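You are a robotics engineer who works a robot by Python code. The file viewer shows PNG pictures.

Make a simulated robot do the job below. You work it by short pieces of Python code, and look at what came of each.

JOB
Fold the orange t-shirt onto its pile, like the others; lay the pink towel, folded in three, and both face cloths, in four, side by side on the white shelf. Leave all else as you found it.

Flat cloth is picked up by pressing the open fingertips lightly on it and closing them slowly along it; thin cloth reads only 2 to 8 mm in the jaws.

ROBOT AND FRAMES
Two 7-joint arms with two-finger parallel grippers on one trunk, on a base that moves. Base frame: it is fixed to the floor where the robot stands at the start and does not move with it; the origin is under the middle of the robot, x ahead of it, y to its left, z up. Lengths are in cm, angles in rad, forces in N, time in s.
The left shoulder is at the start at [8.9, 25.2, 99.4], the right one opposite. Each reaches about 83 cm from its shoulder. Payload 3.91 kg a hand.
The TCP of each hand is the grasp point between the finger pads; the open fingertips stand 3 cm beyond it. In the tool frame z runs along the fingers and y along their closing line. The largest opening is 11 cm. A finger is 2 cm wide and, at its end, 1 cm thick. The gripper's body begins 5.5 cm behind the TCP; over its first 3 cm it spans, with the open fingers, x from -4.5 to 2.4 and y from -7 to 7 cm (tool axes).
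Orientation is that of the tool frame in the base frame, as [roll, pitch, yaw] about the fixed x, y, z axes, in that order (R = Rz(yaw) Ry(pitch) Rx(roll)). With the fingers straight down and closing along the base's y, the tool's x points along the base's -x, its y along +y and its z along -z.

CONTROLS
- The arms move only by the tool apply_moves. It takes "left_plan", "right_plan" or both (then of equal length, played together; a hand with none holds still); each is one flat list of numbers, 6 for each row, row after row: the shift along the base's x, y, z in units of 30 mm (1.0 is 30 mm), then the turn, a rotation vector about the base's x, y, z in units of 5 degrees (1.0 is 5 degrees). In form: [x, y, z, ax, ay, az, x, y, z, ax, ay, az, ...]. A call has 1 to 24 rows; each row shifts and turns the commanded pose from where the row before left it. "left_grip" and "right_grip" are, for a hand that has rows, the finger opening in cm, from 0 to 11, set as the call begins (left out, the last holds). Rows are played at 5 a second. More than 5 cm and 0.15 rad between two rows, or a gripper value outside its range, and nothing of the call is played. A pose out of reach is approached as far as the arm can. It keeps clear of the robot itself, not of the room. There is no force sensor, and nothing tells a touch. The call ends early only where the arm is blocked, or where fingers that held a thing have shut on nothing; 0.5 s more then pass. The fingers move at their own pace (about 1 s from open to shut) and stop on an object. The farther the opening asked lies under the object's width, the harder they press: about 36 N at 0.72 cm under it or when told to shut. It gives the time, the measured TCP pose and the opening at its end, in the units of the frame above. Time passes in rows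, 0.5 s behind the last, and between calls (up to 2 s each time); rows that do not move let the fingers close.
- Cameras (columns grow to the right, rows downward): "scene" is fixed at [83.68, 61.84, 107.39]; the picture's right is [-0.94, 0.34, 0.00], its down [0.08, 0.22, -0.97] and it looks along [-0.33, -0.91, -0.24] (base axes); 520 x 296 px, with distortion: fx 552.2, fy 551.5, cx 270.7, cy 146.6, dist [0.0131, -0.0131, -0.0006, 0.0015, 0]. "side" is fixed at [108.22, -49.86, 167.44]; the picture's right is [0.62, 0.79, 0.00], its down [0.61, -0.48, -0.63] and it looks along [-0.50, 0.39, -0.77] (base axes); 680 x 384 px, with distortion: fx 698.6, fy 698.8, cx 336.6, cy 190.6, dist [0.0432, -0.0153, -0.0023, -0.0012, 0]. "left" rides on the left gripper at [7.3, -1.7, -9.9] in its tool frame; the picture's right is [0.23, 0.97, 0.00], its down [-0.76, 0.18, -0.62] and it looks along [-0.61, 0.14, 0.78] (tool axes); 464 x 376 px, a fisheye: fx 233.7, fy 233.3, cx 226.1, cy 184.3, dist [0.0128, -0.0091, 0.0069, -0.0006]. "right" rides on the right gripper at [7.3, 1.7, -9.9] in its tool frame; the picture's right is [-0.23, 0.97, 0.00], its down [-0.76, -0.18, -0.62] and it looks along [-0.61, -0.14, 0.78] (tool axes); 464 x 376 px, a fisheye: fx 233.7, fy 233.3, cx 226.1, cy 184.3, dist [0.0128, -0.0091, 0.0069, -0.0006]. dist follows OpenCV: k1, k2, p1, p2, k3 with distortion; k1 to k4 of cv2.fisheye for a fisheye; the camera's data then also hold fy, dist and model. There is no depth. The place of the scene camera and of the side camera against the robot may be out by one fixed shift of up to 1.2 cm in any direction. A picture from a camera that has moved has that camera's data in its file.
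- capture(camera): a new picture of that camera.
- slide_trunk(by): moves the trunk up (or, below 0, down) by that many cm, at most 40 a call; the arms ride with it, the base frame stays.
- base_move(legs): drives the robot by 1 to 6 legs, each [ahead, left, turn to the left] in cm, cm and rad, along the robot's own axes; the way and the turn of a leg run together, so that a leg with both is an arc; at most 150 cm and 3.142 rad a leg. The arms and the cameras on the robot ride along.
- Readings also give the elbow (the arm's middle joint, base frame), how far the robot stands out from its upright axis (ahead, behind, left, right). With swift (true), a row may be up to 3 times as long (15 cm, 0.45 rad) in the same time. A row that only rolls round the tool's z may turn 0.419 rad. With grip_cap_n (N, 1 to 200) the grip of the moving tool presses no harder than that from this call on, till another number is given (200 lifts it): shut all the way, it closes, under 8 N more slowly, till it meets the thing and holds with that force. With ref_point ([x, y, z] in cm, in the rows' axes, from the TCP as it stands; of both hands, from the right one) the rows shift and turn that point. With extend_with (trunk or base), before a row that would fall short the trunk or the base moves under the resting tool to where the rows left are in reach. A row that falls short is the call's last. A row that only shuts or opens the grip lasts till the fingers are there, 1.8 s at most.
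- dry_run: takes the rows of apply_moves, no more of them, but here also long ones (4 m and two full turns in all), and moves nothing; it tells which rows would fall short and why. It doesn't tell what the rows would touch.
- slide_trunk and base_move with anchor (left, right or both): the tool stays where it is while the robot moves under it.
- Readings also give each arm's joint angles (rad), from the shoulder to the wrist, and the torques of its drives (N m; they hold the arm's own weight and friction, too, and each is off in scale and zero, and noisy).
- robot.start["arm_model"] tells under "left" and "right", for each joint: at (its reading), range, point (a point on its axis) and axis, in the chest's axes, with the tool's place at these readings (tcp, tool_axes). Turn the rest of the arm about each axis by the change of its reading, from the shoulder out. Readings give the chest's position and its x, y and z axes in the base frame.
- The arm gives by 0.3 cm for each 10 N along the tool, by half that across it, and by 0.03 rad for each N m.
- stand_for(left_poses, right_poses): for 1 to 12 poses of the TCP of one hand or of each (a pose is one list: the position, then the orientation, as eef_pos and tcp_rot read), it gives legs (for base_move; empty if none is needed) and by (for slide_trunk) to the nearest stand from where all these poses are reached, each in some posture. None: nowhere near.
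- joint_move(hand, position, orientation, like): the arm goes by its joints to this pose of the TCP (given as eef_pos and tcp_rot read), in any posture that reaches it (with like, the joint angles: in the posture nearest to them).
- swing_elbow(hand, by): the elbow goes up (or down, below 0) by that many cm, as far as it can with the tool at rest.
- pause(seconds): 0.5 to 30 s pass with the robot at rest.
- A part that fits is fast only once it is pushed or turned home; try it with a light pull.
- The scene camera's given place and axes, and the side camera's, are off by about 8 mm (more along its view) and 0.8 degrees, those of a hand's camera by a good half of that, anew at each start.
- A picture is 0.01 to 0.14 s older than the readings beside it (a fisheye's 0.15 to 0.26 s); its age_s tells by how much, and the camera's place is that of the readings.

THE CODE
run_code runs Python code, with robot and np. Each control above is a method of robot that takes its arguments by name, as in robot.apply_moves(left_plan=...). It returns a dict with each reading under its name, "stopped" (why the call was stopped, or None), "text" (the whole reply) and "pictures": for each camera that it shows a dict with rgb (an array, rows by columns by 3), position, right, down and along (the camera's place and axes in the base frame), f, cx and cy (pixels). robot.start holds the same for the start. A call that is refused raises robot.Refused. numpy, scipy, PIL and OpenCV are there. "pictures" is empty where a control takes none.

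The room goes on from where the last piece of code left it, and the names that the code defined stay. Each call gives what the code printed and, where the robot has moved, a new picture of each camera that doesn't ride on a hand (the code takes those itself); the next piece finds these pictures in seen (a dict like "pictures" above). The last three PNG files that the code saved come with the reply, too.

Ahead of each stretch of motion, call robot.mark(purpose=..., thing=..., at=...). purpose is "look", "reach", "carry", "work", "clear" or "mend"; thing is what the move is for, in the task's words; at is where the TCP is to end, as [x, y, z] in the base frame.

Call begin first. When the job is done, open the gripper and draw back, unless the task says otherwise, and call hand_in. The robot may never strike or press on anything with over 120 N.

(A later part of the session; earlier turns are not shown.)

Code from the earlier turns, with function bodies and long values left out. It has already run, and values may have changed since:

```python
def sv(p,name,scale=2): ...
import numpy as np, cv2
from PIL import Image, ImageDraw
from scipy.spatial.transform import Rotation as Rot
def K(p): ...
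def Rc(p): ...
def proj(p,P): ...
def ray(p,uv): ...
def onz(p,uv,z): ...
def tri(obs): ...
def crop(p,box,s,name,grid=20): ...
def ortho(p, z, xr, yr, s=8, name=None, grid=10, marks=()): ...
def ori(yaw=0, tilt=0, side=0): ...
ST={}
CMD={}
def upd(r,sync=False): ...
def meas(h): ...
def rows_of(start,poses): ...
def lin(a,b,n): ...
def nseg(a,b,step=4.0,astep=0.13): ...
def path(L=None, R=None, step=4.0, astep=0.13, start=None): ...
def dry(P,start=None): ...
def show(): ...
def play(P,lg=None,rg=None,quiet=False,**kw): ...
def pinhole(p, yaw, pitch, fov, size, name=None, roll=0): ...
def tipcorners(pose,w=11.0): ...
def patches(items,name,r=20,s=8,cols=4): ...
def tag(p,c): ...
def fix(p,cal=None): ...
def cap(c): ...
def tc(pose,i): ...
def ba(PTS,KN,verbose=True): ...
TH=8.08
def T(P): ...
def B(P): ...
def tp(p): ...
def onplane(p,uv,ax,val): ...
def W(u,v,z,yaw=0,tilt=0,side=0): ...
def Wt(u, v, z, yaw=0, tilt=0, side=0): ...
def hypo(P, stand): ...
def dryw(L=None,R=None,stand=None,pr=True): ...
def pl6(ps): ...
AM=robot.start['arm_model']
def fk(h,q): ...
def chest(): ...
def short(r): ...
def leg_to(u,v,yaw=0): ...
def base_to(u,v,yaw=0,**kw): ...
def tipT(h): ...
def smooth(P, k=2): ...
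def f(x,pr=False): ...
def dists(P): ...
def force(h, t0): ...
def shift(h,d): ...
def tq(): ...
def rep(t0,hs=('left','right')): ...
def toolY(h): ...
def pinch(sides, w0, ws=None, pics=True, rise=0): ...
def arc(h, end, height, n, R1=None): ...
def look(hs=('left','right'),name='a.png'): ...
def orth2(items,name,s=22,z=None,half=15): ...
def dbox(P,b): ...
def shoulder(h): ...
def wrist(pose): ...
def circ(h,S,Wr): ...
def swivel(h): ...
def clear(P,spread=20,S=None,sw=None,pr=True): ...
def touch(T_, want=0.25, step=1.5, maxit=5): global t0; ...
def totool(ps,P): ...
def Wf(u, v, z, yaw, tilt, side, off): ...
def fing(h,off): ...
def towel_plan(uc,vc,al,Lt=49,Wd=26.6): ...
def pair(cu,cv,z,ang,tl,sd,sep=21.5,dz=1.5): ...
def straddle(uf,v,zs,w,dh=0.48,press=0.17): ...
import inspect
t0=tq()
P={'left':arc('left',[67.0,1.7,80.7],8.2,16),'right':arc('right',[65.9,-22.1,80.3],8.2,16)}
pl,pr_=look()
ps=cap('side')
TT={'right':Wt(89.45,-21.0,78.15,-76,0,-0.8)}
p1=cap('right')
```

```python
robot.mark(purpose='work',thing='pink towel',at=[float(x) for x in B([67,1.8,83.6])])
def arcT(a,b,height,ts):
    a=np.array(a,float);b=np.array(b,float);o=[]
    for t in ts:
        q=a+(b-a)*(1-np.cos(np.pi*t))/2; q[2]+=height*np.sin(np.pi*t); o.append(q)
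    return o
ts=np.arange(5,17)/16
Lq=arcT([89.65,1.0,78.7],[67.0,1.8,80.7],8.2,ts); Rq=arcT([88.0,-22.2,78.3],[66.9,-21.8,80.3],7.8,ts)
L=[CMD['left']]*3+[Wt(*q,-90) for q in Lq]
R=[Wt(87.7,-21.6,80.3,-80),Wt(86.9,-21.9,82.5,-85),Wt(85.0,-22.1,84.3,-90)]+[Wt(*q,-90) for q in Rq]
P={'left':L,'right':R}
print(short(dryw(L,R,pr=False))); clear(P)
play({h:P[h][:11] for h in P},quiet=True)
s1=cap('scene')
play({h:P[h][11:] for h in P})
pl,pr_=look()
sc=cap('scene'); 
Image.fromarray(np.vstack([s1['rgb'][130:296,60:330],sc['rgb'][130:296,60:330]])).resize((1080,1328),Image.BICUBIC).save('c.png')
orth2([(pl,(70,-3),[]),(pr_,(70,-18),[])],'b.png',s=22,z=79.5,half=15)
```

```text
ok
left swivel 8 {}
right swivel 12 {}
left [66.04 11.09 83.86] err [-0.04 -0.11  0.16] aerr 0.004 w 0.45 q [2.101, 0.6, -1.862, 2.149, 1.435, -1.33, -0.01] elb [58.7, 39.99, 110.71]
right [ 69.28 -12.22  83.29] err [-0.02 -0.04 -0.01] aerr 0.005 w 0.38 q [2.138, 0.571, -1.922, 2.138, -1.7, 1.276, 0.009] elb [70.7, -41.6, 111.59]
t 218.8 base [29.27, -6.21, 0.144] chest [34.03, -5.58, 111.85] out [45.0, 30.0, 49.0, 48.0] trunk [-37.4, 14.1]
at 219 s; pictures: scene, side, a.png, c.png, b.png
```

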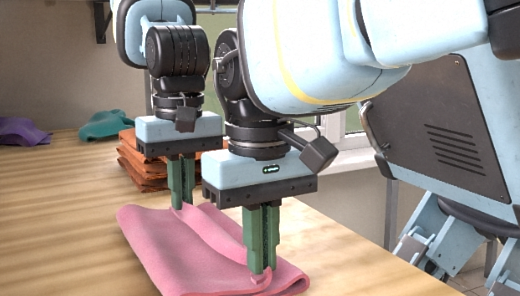

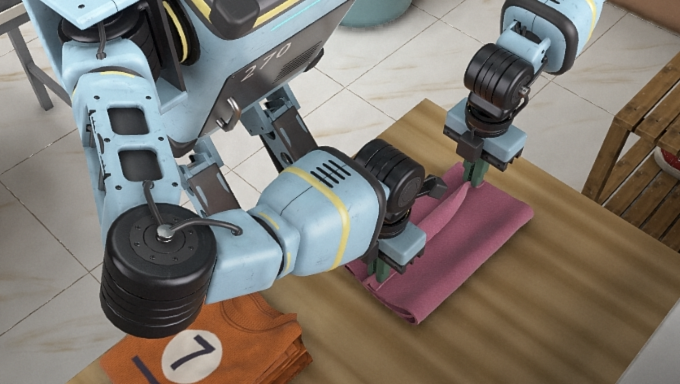

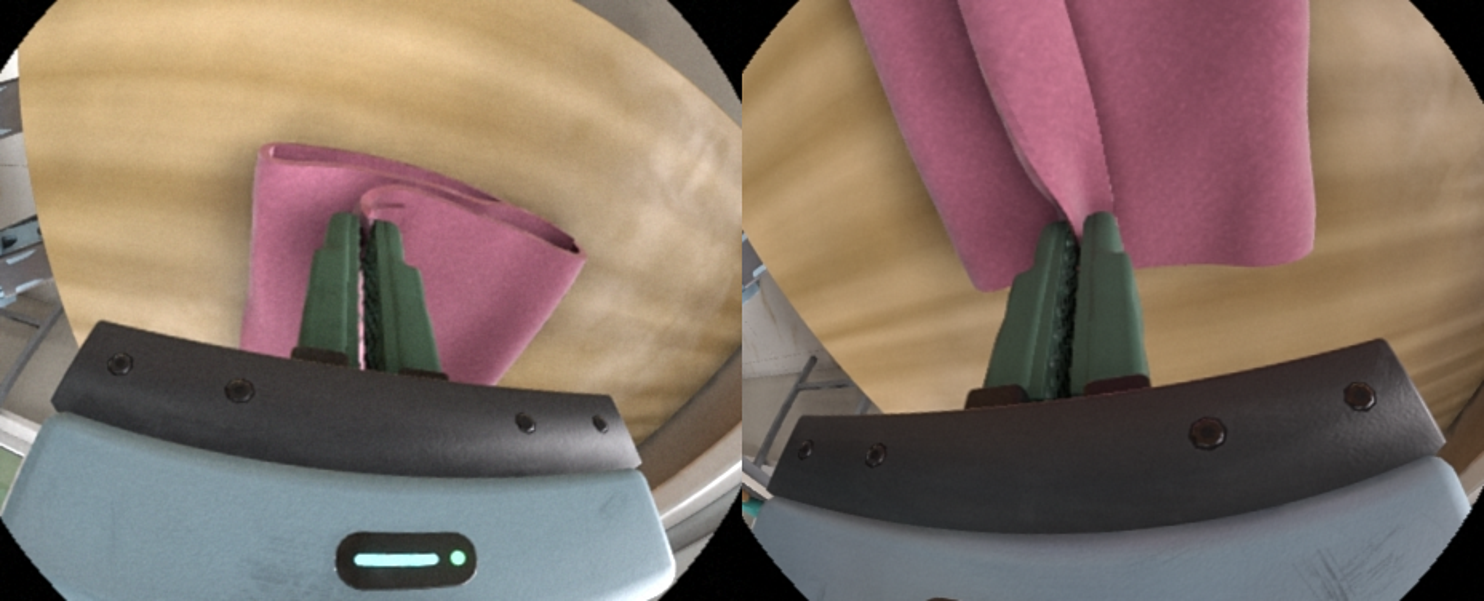

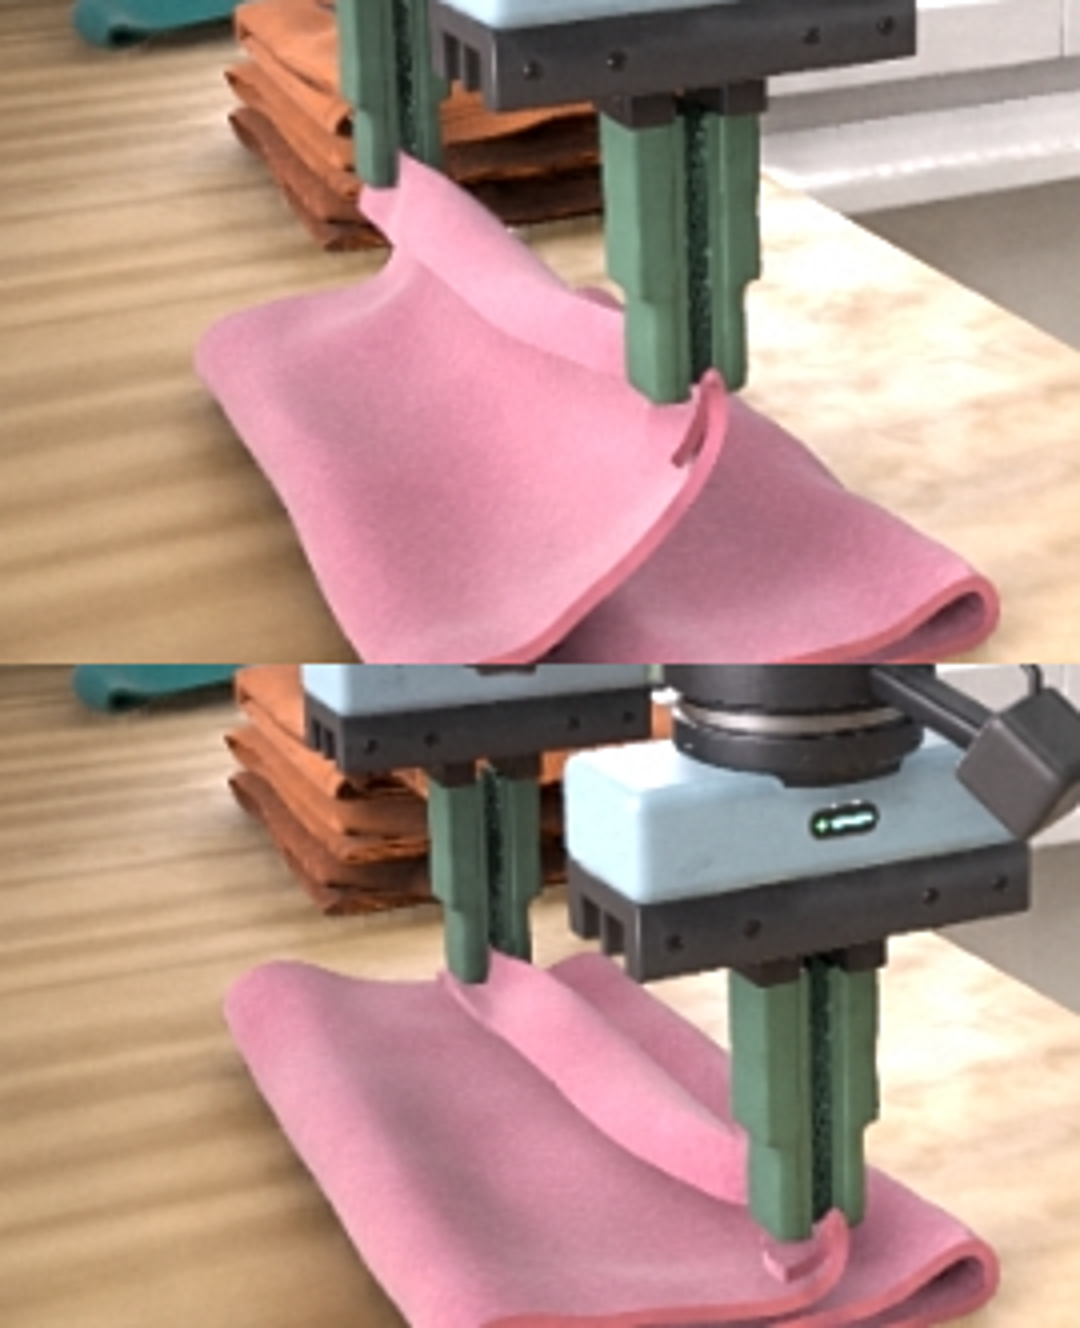

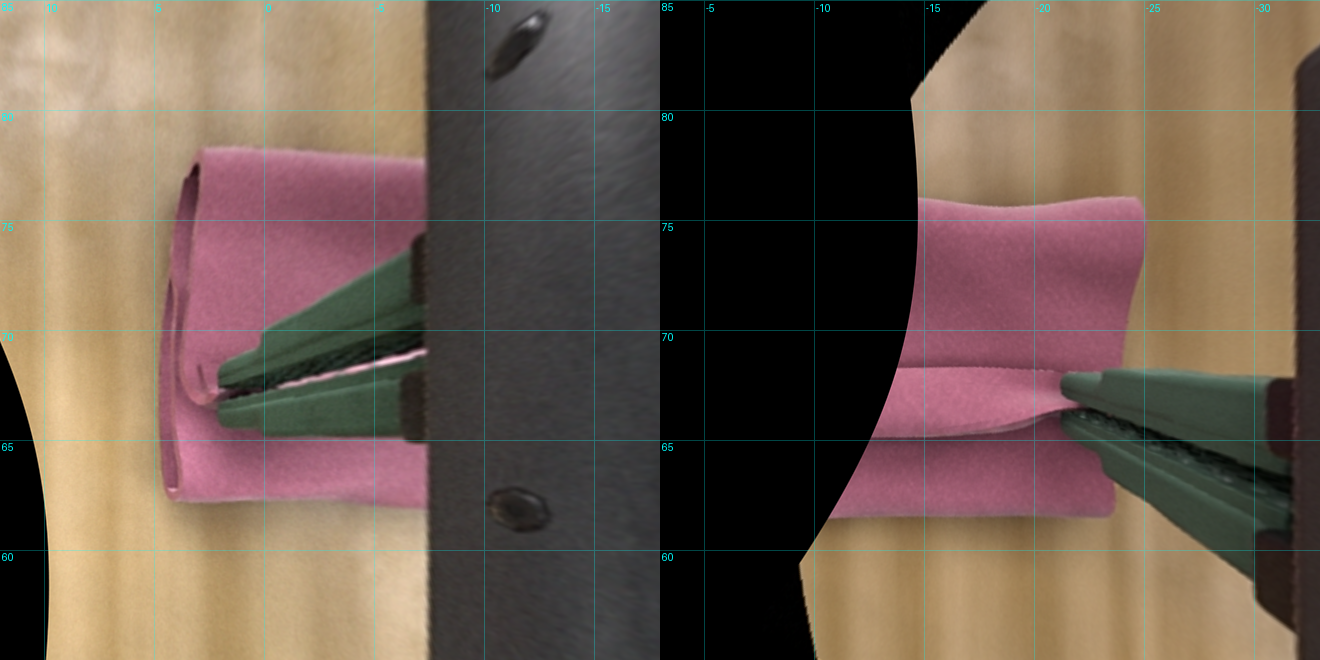

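```python
robot.mark(purpose='clear',thing='pink towel',at=[float(x) for x in B([58,2,88])])
w=2.6; off=w/2+0.5
L=[Wf(67.75,1.8,80.7,-90,0,-4,off*0.75),Wf(67.75,1.8,80.65,-90,0,-8,off)]
R=[Wf(67.6,-21.8,80.3,-90,0,-4,off*0.75),Wf(67.6,-21.8,80.25,-90,0,-8,off)]
play({'left':L,'right':R},lg=w,rg=w,quiet=True)
s1=cap('scene')
L=[Wf(64.5,1.8,80.7,-90,0,-14,off),Wf(61.5,1.8,81.1,-90,0,-14,off),Wf(59.5,1.8,81.6,-90,0,-12,off)]
R=[Wf(64.0,-21.8,80.3,-90,0,-14,off),Wf(60.7,-21.8,80.7,-90,0,-14,off),Wf(58.5,-21.8,81.2,-90,0,-12,off)]
P=path(L=L,R=R,step=1.3)
print(short(dryw(P['left'],P['right'],pr=False))); clear(P)
play(P)
pl,pr_=look()
sc=cap('scene'); 
Image.fromarray(np.vstack([s1['rgb'][130:296,90:360],sc['rgb'][130:296,90:360]])).resize((1080,1328),Image.BICUBIC).save('c.png')
ps=cap('side'); crop(ps,(330,140,560,340),5,'d.png',20)
```

```text
ok
left swivel 9 {}
right swivel 12 {}
left [57.51  9.92 85.01] err [-0.02 -0.07  0.1 ] aerr 0.002 w 2.56 q [2.08, 0.62, -1.84, 2.307, 1.602, -1.349, 0.089] elb [58.31, 40.49, 110.19]
right [ 59.78 -13.63  84.44] err [-0.08 -0.11 -0.07] aerr 0.000 w 2.59 q [2.128, 0.583, -1.915, 2.328, -1.548, 1.281, 0.133] elb [70.61, -41.99, 111.41]
t 221.9 base [29.27, -6.22, 0.144] chest [34.0, -5.56, 111.93] out [43.0, 30.0, 49.0, 48.0] trunk [-37.4, 14.1]
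at 222 s; pictures: scene, side, a.png, c.png, d.png
```

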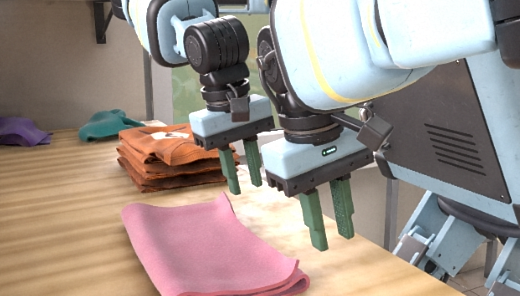

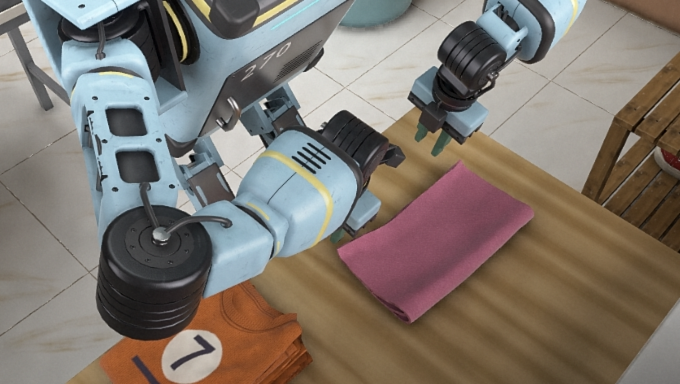

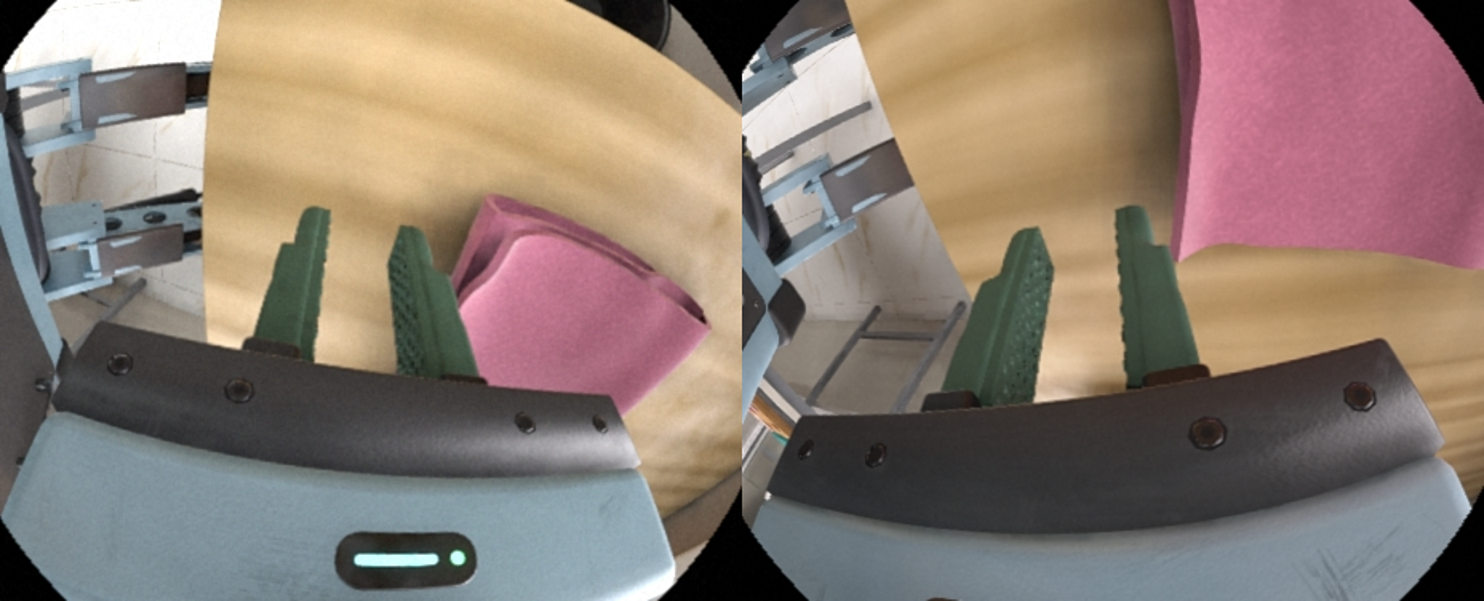

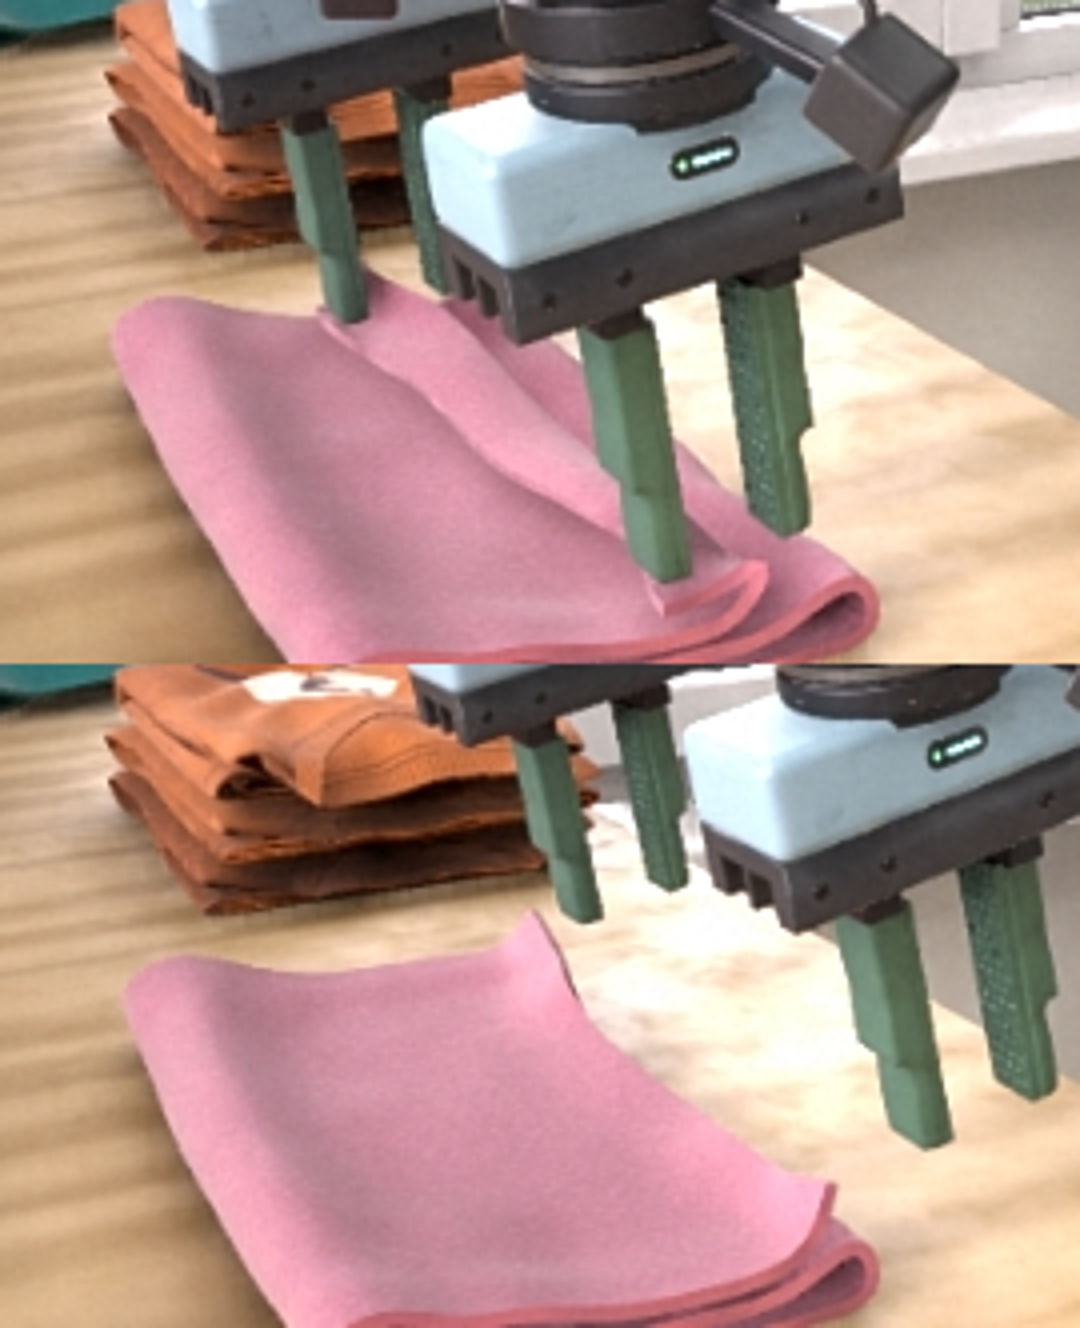

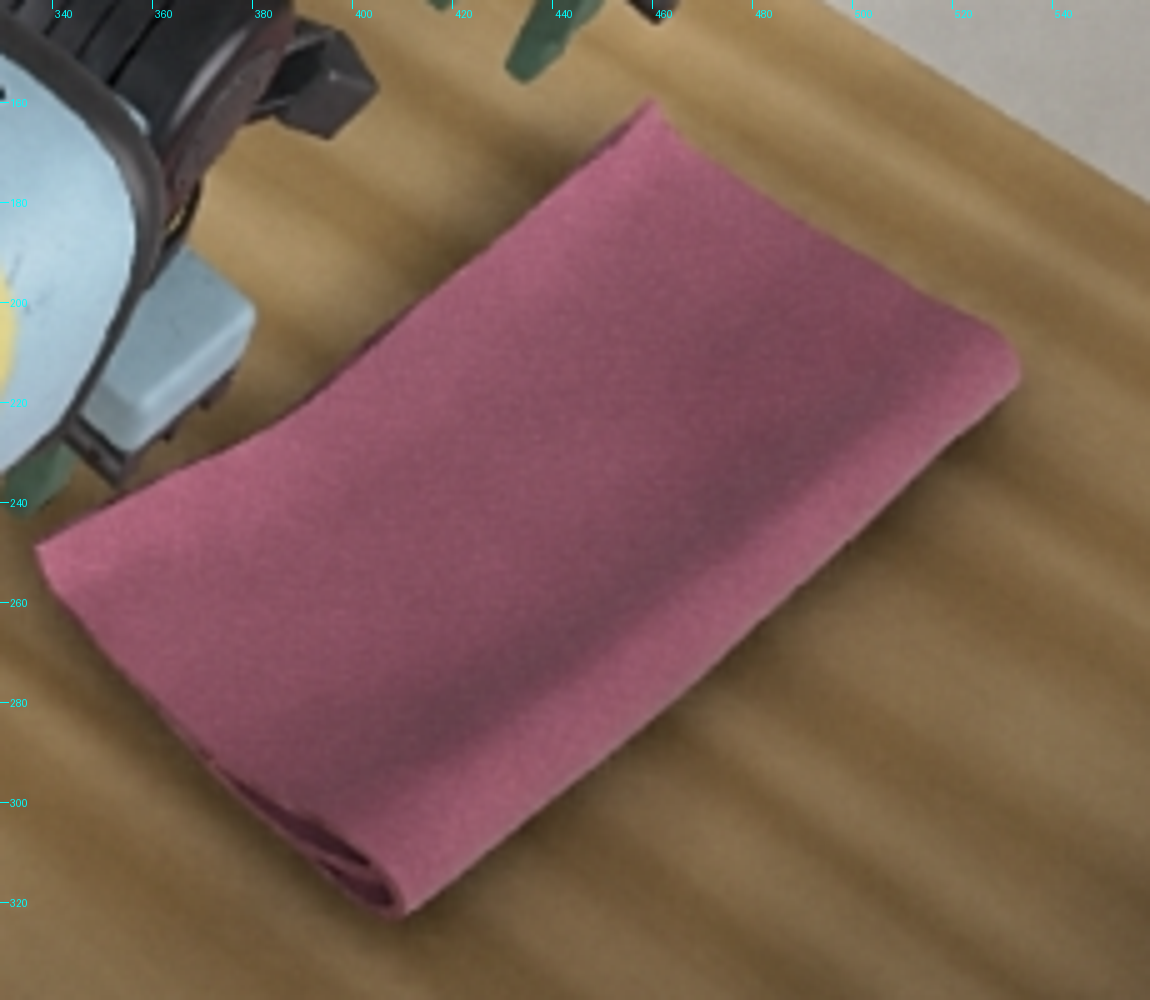

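```python
ps=cap('side'); ortho(tp(ps),79.3,(52,88),(-32,12),22,'s.png',5)
for h in('left','right'): print(h,[ (round(a,2),np.round(b,2).tolist()) for a,b in zip(AM[h]['at'],AM[h]['range'])])
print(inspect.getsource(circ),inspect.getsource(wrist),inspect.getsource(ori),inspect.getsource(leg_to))
print(shoulder('left'),shoulder('right'))
def hyp2(P,stand,up): return [(p-np.array([0,0,up]),R) for p,R in hypo(P,stand)]
def Sat(stand,up):
    x,y,hd=ST['robot x, y, heading']; b=T([x,y,0]); out={}
    Rz=Rot.from_euler('z',stand[2]-(np.degrees(hd)-TH),degrees=True)
    for h in('left','right'): out[h]=Rz.apply(shoulder(h)-b)+np.array([stand[0],stand[1],up])
    return out
stand=(28.2,-27,0)
Rr=[Wt(60,-30,110,-90),Wt(52,-60,128,-90),Wt(52,-86.8,126,-90),Wt(58,-86.8,120,-90),Wt(70,-86.8,113.5,-90,0,-13)]
for up in(6,10,14):
    print(up,short(robot.dry_run(right_plan=rows_of(CMD['right'],hyp2(Rr,stand,up)))))
    clear({'right':Rr},S=Sat(stand,up),sw=10)
```

```text
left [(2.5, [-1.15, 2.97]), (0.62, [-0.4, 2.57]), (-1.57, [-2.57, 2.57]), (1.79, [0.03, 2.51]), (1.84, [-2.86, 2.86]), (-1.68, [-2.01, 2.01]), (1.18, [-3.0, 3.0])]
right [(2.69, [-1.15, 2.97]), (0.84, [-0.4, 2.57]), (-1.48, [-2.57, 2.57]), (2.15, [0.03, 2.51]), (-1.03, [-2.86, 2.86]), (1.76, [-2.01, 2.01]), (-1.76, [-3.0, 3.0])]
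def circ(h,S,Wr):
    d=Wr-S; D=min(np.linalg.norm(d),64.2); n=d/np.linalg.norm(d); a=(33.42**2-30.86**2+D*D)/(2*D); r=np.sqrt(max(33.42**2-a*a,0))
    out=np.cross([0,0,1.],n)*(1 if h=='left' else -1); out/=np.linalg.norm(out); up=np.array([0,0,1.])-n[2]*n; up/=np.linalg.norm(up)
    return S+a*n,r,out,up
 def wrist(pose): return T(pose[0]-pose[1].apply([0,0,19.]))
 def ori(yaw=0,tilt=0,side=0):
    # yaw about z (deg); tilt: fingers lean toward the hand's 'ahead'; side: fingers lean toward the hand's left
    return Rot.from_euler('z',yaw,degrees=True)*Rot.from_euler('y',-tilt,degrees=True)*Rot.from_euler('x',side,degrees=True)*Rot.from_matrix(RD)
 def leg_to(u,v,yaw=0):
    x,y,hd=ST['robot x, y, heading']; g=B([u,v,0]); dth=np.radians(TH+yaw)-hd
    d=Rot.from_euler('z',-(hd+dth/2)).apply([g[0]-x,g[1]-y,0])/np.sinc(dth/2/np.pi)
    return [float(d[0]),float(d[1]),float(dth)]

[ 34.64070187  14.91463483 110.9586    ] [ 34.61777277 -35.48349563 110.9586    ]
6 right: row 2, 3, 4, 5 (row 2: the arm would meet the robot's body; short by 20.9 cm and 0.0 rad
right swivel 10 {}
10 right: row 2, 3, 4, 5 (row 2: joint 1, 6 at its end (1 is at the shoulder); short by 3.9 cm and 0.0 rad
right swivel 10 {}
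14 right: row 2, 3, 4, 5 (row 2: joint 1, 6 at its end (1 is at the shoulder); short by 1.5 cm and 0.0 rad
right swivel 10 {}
at 222 s; pictures: scene, side, s.png
```

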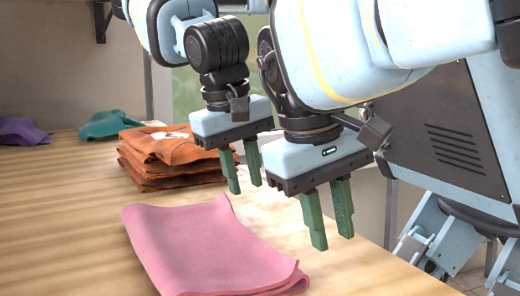

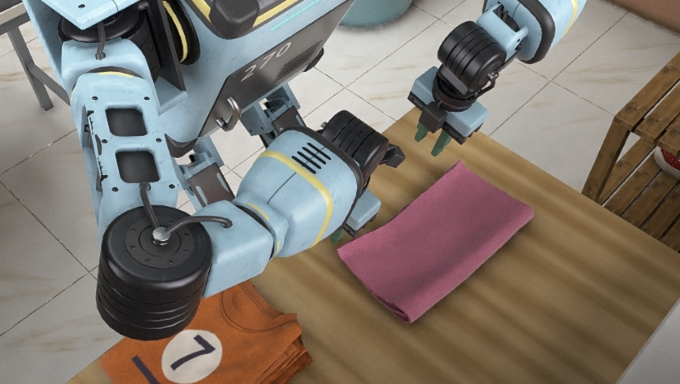

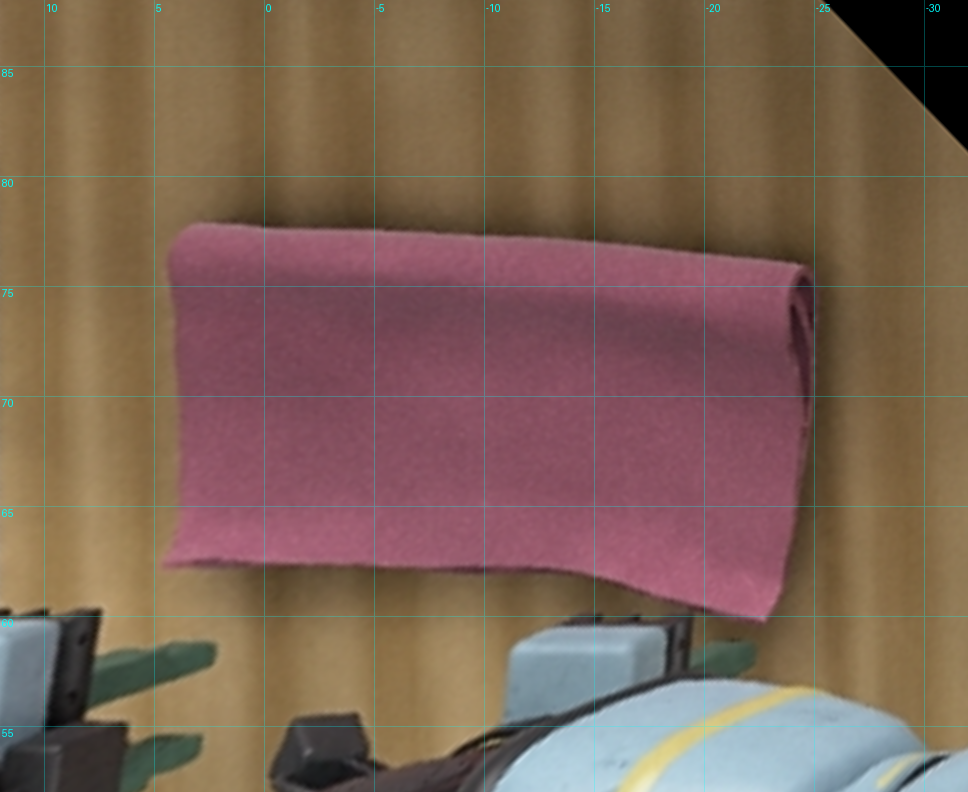

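```python
for stand in[(28.2,-22,0),(28.2,-27,0),(26,-27,0)]:
  for up in(8,11,14):
    for z in(118,122,126):
        Rr=[Wt(62,-45,108,-90),Wt(53,-75,z,-90),Wt(52,-86.8,z,-90),Wt(58,-86.8,z-2,-90),Wt(70,-86.8,113.5,-90,0,-13)]
        print(stand,up,z,short(robot.dry_run(right_plan=rows_of(CMD['right'],hyp2(Rr,stand,up))))[:110], clear({'right':Rr},S=Sat(stand,up),sw=10,pr=False))
```

```text
(28.2, -22, 0) 8 118 right: row 2, 3, 4, 5 (row 2: joint 6 at its end (1 is at the shoulder); short by 15.0 cm and 0.0 rad 2.1
(28.2, -22, 0) 8 122 right: row 2, 3, 4, 5 (row 2: joint 1, 6 at its end (1 is at the shoulder); short by 16.7 cm and 0.0 rad 2.1
(28.2, -22, 0) 8 126 right: row 2, 3, 4, 5 (row 2: joint 1, 6 at its end (1 is at the shoulder); short by 18.7 cm and 0.0 rad 2.1
(28.2, -22, 0) 11 118 ok 3.2
(28.2, -22, 0) 11 122 ok 3.2
(28.2, -22, 0) 11 126 right: row 2, 3, 4, 5 (row 2: joint 1, 6 at its end (1 is at the shoulder); short by 17.0 cm and 0.0 rad 3.2
(28.2, -22, 0) 14 118 right: row 5 (row 5: joint 6 at its end (1 is at the shoulder); short by 7.3 cm and 0.122 rad 4.4
(28.2, -22, 0) 14 122 ok 4.4
(28.2, -22, 0) 14 126 ok 4.4
(28.2, -27, 0) 8 118 right: row 2, 3, 4, 5 (row 2: joint 1, 6 at its end (1 is at the shoulder); short by 11.2 cm and 0.0 rad 2.0
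(28.2, -27, 0) 8 122 right: row 2, 3, 4, 5 (row 2: joint 1, 6 at its end (1 is at the shoulder); short by 13.0 cm and 0.0 rad 2.0
(28.2, -27, 0) 8 126 right: row 2, 3, 4, 5 (row 2: joint 1, 6 at its end (1 is at the shoulder); short by 15.1 cm and 0.0 rad 2.0
(28.2, -27, 0) 11 118 ok 3.1
(28.2, -27, 0) 11 122 right: row 2, 3, 4, 5 (row 2: joint 6 at its end (1 is at the shoulder); short by 11.5 cm and 0.0 rad 3.1
(28.2, -27, 0) 11 126 right: row 2, 3, 4, 5 (row 2: joint 1, 6 at its end (1 is at the shoulder); short by 13.4 cm and 0.0 rad 3.1
(28.2, -27, 0) 14 118 ok 4.2
(28.2, -27, 0) 14 122 ok 4.2
(28.2, -27, 0) 14 126 right: row 2, 3, 4, 5 (row 2: joint 6 at its end (1 is at the shoulder); short by 12.0 cm and 0.0 rad 4.2
(26, -27, 0) 8 118 right: row 2, 3, 4, 5 (row 2: joint 1, 6 at its end (1 is at the shoulder); short by 9.9 cm and 0.0 rad 1.9
(26, -27, 0) 8 122 right: row 2, 3, 4, 5 (row 2: joint 1, 6 at its end (1 is at the shoulder); short by 11.9 cm and 0.0 rad 1.9
(26, -27, 0) 8 126 right: row 2, 3, 4, 5 (row 2: joint 1, 6 at its end (1 is at the shoulder); short by 14.2 cm and 0.0 rad 1.9
(26, -27, 0) 11 118 ok 3.1
(26, -27, 0) 11 122 right: row 2, 3, 4, 5 (row 2: joint 1, 6 at its end (1 is at the shoulder); short by 10.3 cm and 0.0 rad 3.1
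(26, -27, 0) 11 126 right: row 2, 3, 4, 5 (row 2: joint 1, 6 at its end (1 is at the shoulder); short by 12.4 cm and 0.0 rad 3.1
(26, -27, 0) 14 118 ok 4.2
(26, -27, 0) 14 122 ok 4.2
(26, -27, 0) 14 126 right: row 2, 3, 4, 5 (row 2: joint 1, 6 at its end (1 is at the shoulder); short by 10.7 cm and 0.0 rad 4.2
at 222 s; pictures: scene, side
```

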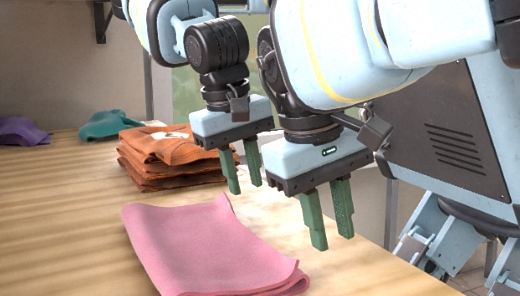

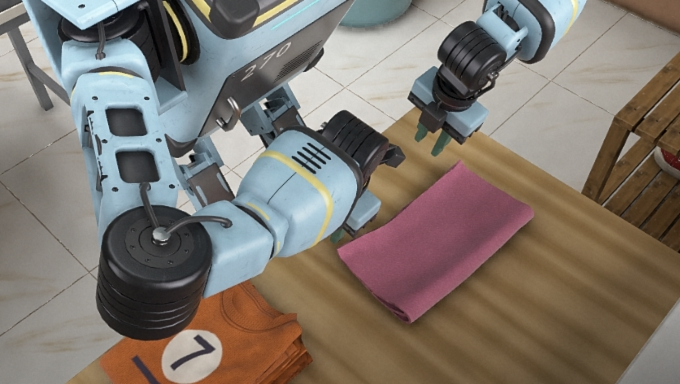

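```python
robot.mark(purpose='reach',thing='pink towel',at=[float(x) for x in B([75,-10.4,82])])
L=[Wt(57.5,4,86,-90,0,-6),Wt(59,11,88.5,-90),Wt(60,16,89,-90)]
R=[Wt(58.5,-21.5,86,-90,0,-10),Wt(66,-15.5,87,-92,0,-12),Wt(74.5,-10.6,84.5,-93.5,0,-13)]
P=smooth(path(L=L,R=R,step=3.5))
print(short(dryw(P['left'],P['right'],pr=False))); clear(P)
play(P,rg=4.8)
pr_=cap('right'); look(('right',))
orth2([(pr_,(72,-12),[])],'b.png',s=26,z=79.2,half=16)
```

```text
left: row 5 (row 5: joint 4 at its end (1 is at the shoulder); short by 2.3 cm and 0.035 rad; the last pose is in reach with the trunk m
left swivel 7 {}
right swivel 11 {}
left [57.   16.62 90.7 ] err [-0.16 -7.65 -1.3 ] aerr 0.044 w 2.56 q [2.241, 0.888, -1.798, 2.506, 1.595, -1.431, 0.031] elb [51.69, 46.59, 114.09]
right [68.26 -6.2  89.46] err [-7.66 -6.23  2.04] aerr 0.030 w 4.8 q [2.189, 0.401, -1.784, 1.939, -1.321, 1.386, -0.049] elb [72.1, -35.99, 113.79]
t 223.4 base [29.27, -6.22, 0.144] chest [34.0, -5.57, 111.94] out [49.0, 30.0, 56.0, 42.0] trunk [-37.4, 14.1]
at 223 s; pictures: scene, side, a.png, b.png
```

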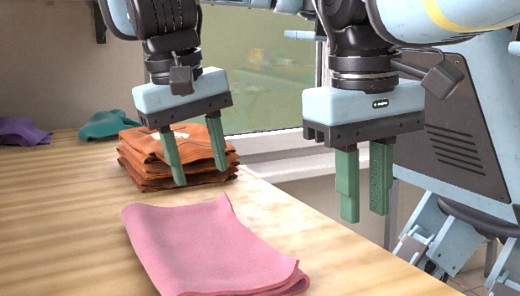

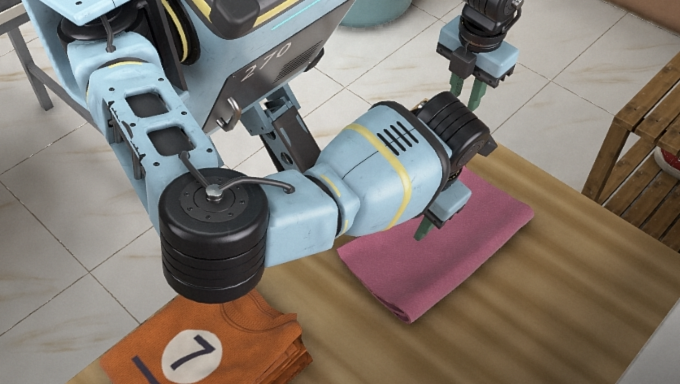

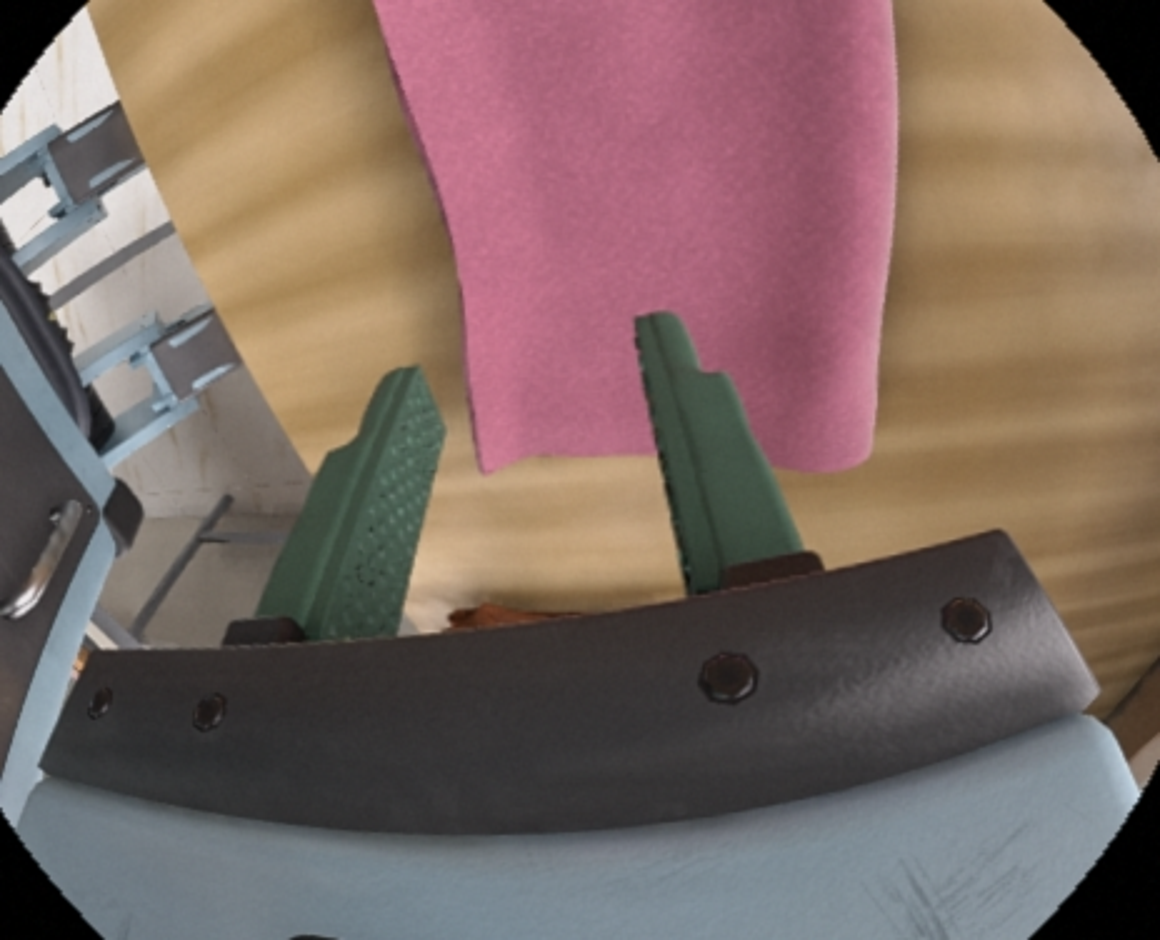

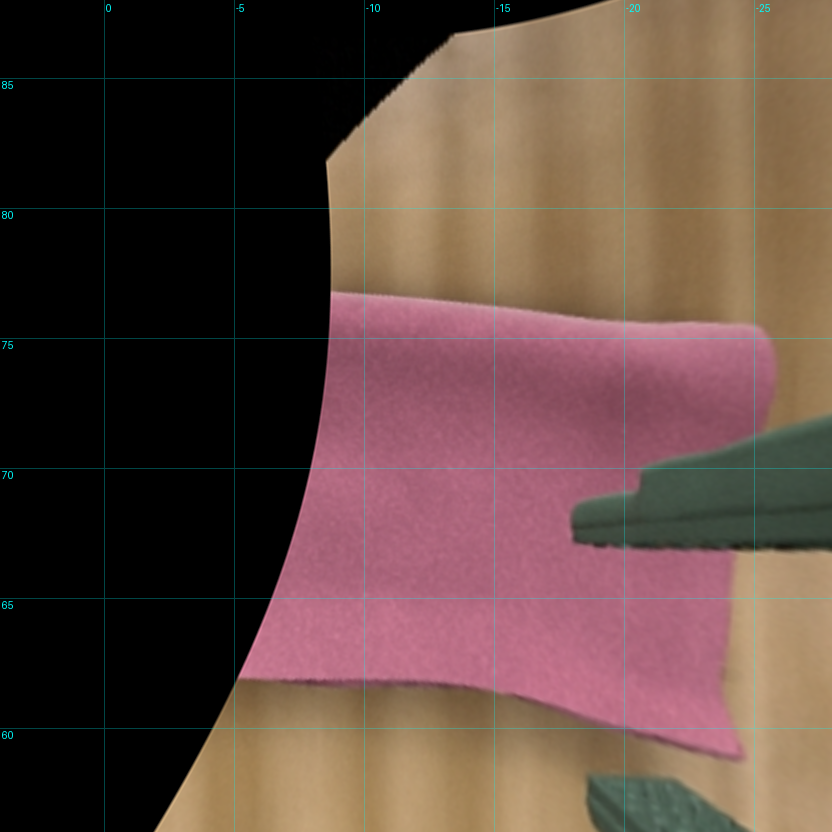

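```python
for h in('left','right'): CMD[h]=meas(h)
def go(P,lg=None,rg=None,quiet=False,minc=1.0,**kw):
    n=len(next(iter(P.values())))
    idx=np.unique(np.linspace(0,n-1,min(n,24)).round().astype(int))
    s=short(dryw(*[[P[h][i] for i in idx] if h in P else None for h in('left','right')],pr=False))
    c=clear(P,pr=False)
    if s!='ok' or c<minc: print('NOT PLAYED',s,c); clear(P); raise RuntimeError('plan')
    r=play(P,lg=lg,rg=rg,quiet=quiet,**kw)
    e={h:np.linalg.norm(meas(h)[0]-CMD[h][0]) for h in P}
    if max(e.values())>1.0:
        print('FELL SHORT',e,r['text'][:600]); upd(r,True); raise RuntimeError('short')
    return r
robot.mark(purpose='reach',thing='pink towel',at=[float(x) for x in B([75.5,-10.5,81.5])])
a=np.degrees(np.arcsin(1.3/5.8))
G=Wf(77.7,-10.6,77.85,-93.5,0,-a,2.9)
go(smooth(path(R=[(G[0]+B([-2,-1,6]),G[1]),(G[0]+B([0,0,3.0]),G[1])],step=3)),quiet=True)
touch({'right':G},want=0.28)
pr_=cap('right'); look(('right',)); print(fing('right',2.9),fing('right',-2.9))
sc=cap('scene'); crop(sc,(90,150,330,296),5,'c.png',20)
```

```text
right tip [ 74.85 -10.43  78.81] dz 0.31 F [-0.1 -4.5 10.2] w 4.77;
[ 77.7  -10.6   77.85] [ 72.05810982 -10.25492721  79.15      ]
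at 226 s; pictures: scene, side, a.png, c.png
```

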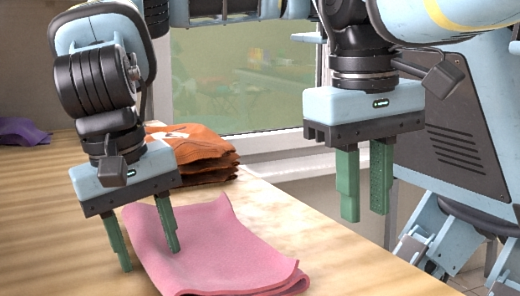

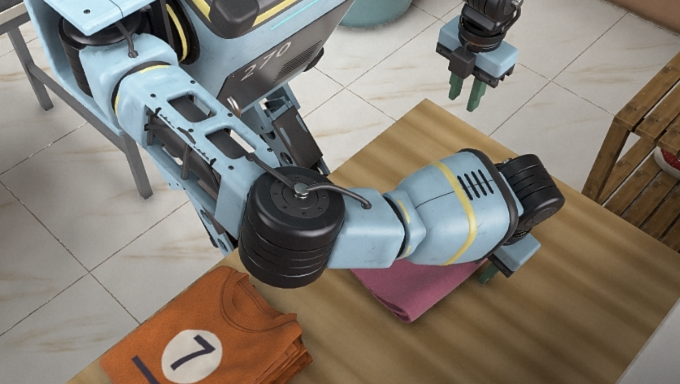

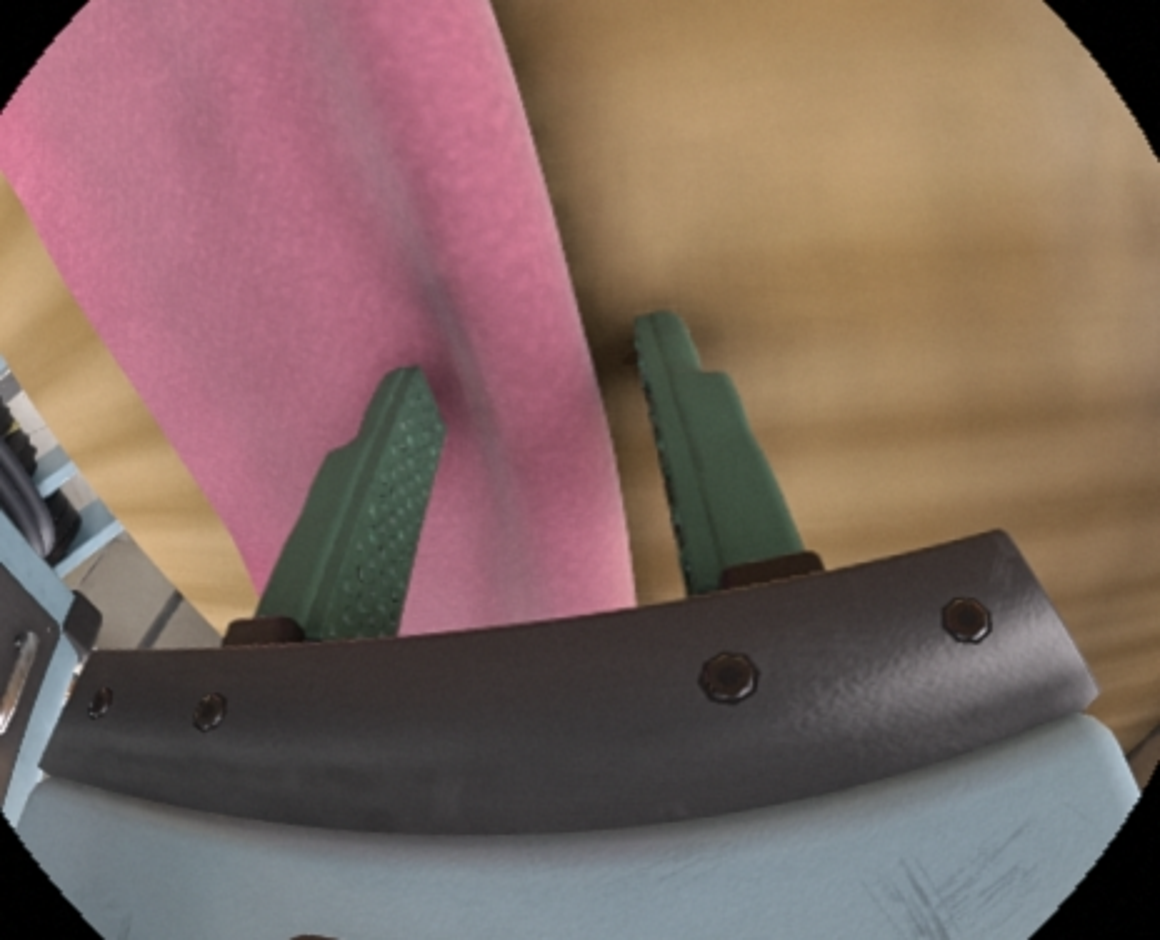

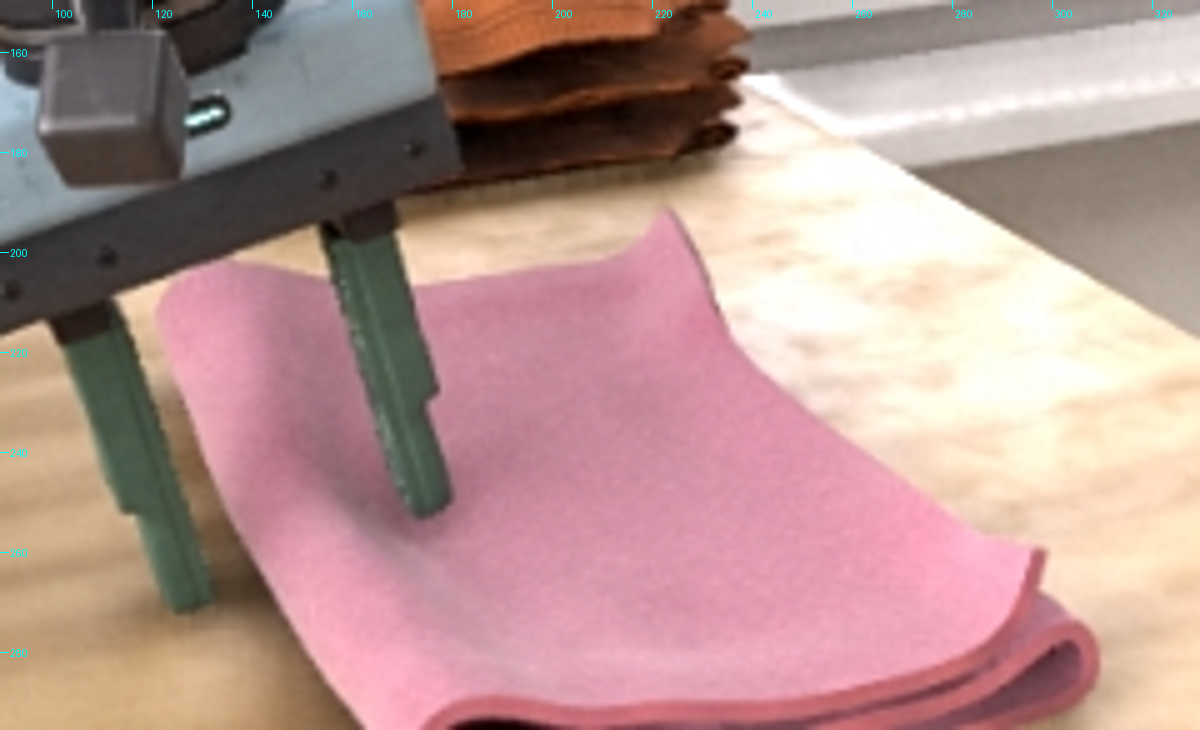

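```python
nf=fing('right',-2.9); ims=[]
for wn,ang in((3.8,15),(2.8,18),(1.9,21),(0,22)):
    we=max(wn,0.9)
    go({'right':[Wf(nf[0],nf[1],79.2,-93.5,0,-ang,-(we/2+0.5))]},rg=wn,quiet=True); rep(t0,['right'])
    ims.append(cap('scene')['rgb'][190:296,110:240])
Image.fromarray(np.hstack(ims)).resize((1560,318),Image.BICUBIC).save('p.png')
robot.mark(purpose='carry',thing='pink towel',at=[float(x) for x in B([70,-86.8,116.5])])
P=smooth(path(R=[Wt(72.3,-10.6,82,-93,0,-18),Wt(68,-11.5,90,-91,0,-6),Wt(66,-15,99,-90,0,0)],step=[1.5,2.2,2.8]))
go(P)
look(('right',))
```

```text
right tip [ 74.62 -10.39  78.8 ] dz 0.22 F [ 4.4 -5.9  7.1] w 3.81;
  right tip [ 74.09 -10.36  78.82] dz 0.21 F [ 5.  -5.   8.2] w 2.88;
  right tip [ 73.44 -10.26  78.83] dz 0.15 F [ 2.3 -4.5  5.6] w 1.95;
  right tip [ 72.9  -10.21  78.99] dz 0.13 F [ 0.1 -1.7  5.9] w 0.99;
left [56.96 16.65 90.67] err [-0.04  0.03 -0.03] aerr 0.003 w 2.56 q [2.241, 0.888, -1.799, 2.506, 1.595, -1.431, 0.031] elb [51.69, 46.59, 114.09]
right [ 67.45  -5.57 101.96] err [-0.    0.   -0.04] aerr 0.007 w 0.9 q [2.445, 0.401, -1.634, 2.035, -1.227, 1.497, 0.031] elb [70.21, -36.3, 122.21]
t 232.0 base [29.27, -6.22, 0.144] chest [33.99, -5.56, 111.93] out [45.0, 30.0, 56.0, 41.0] trunk [-37.4, 14.1]
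at 232 s; pictures: scene, side, p.png, a.png
```

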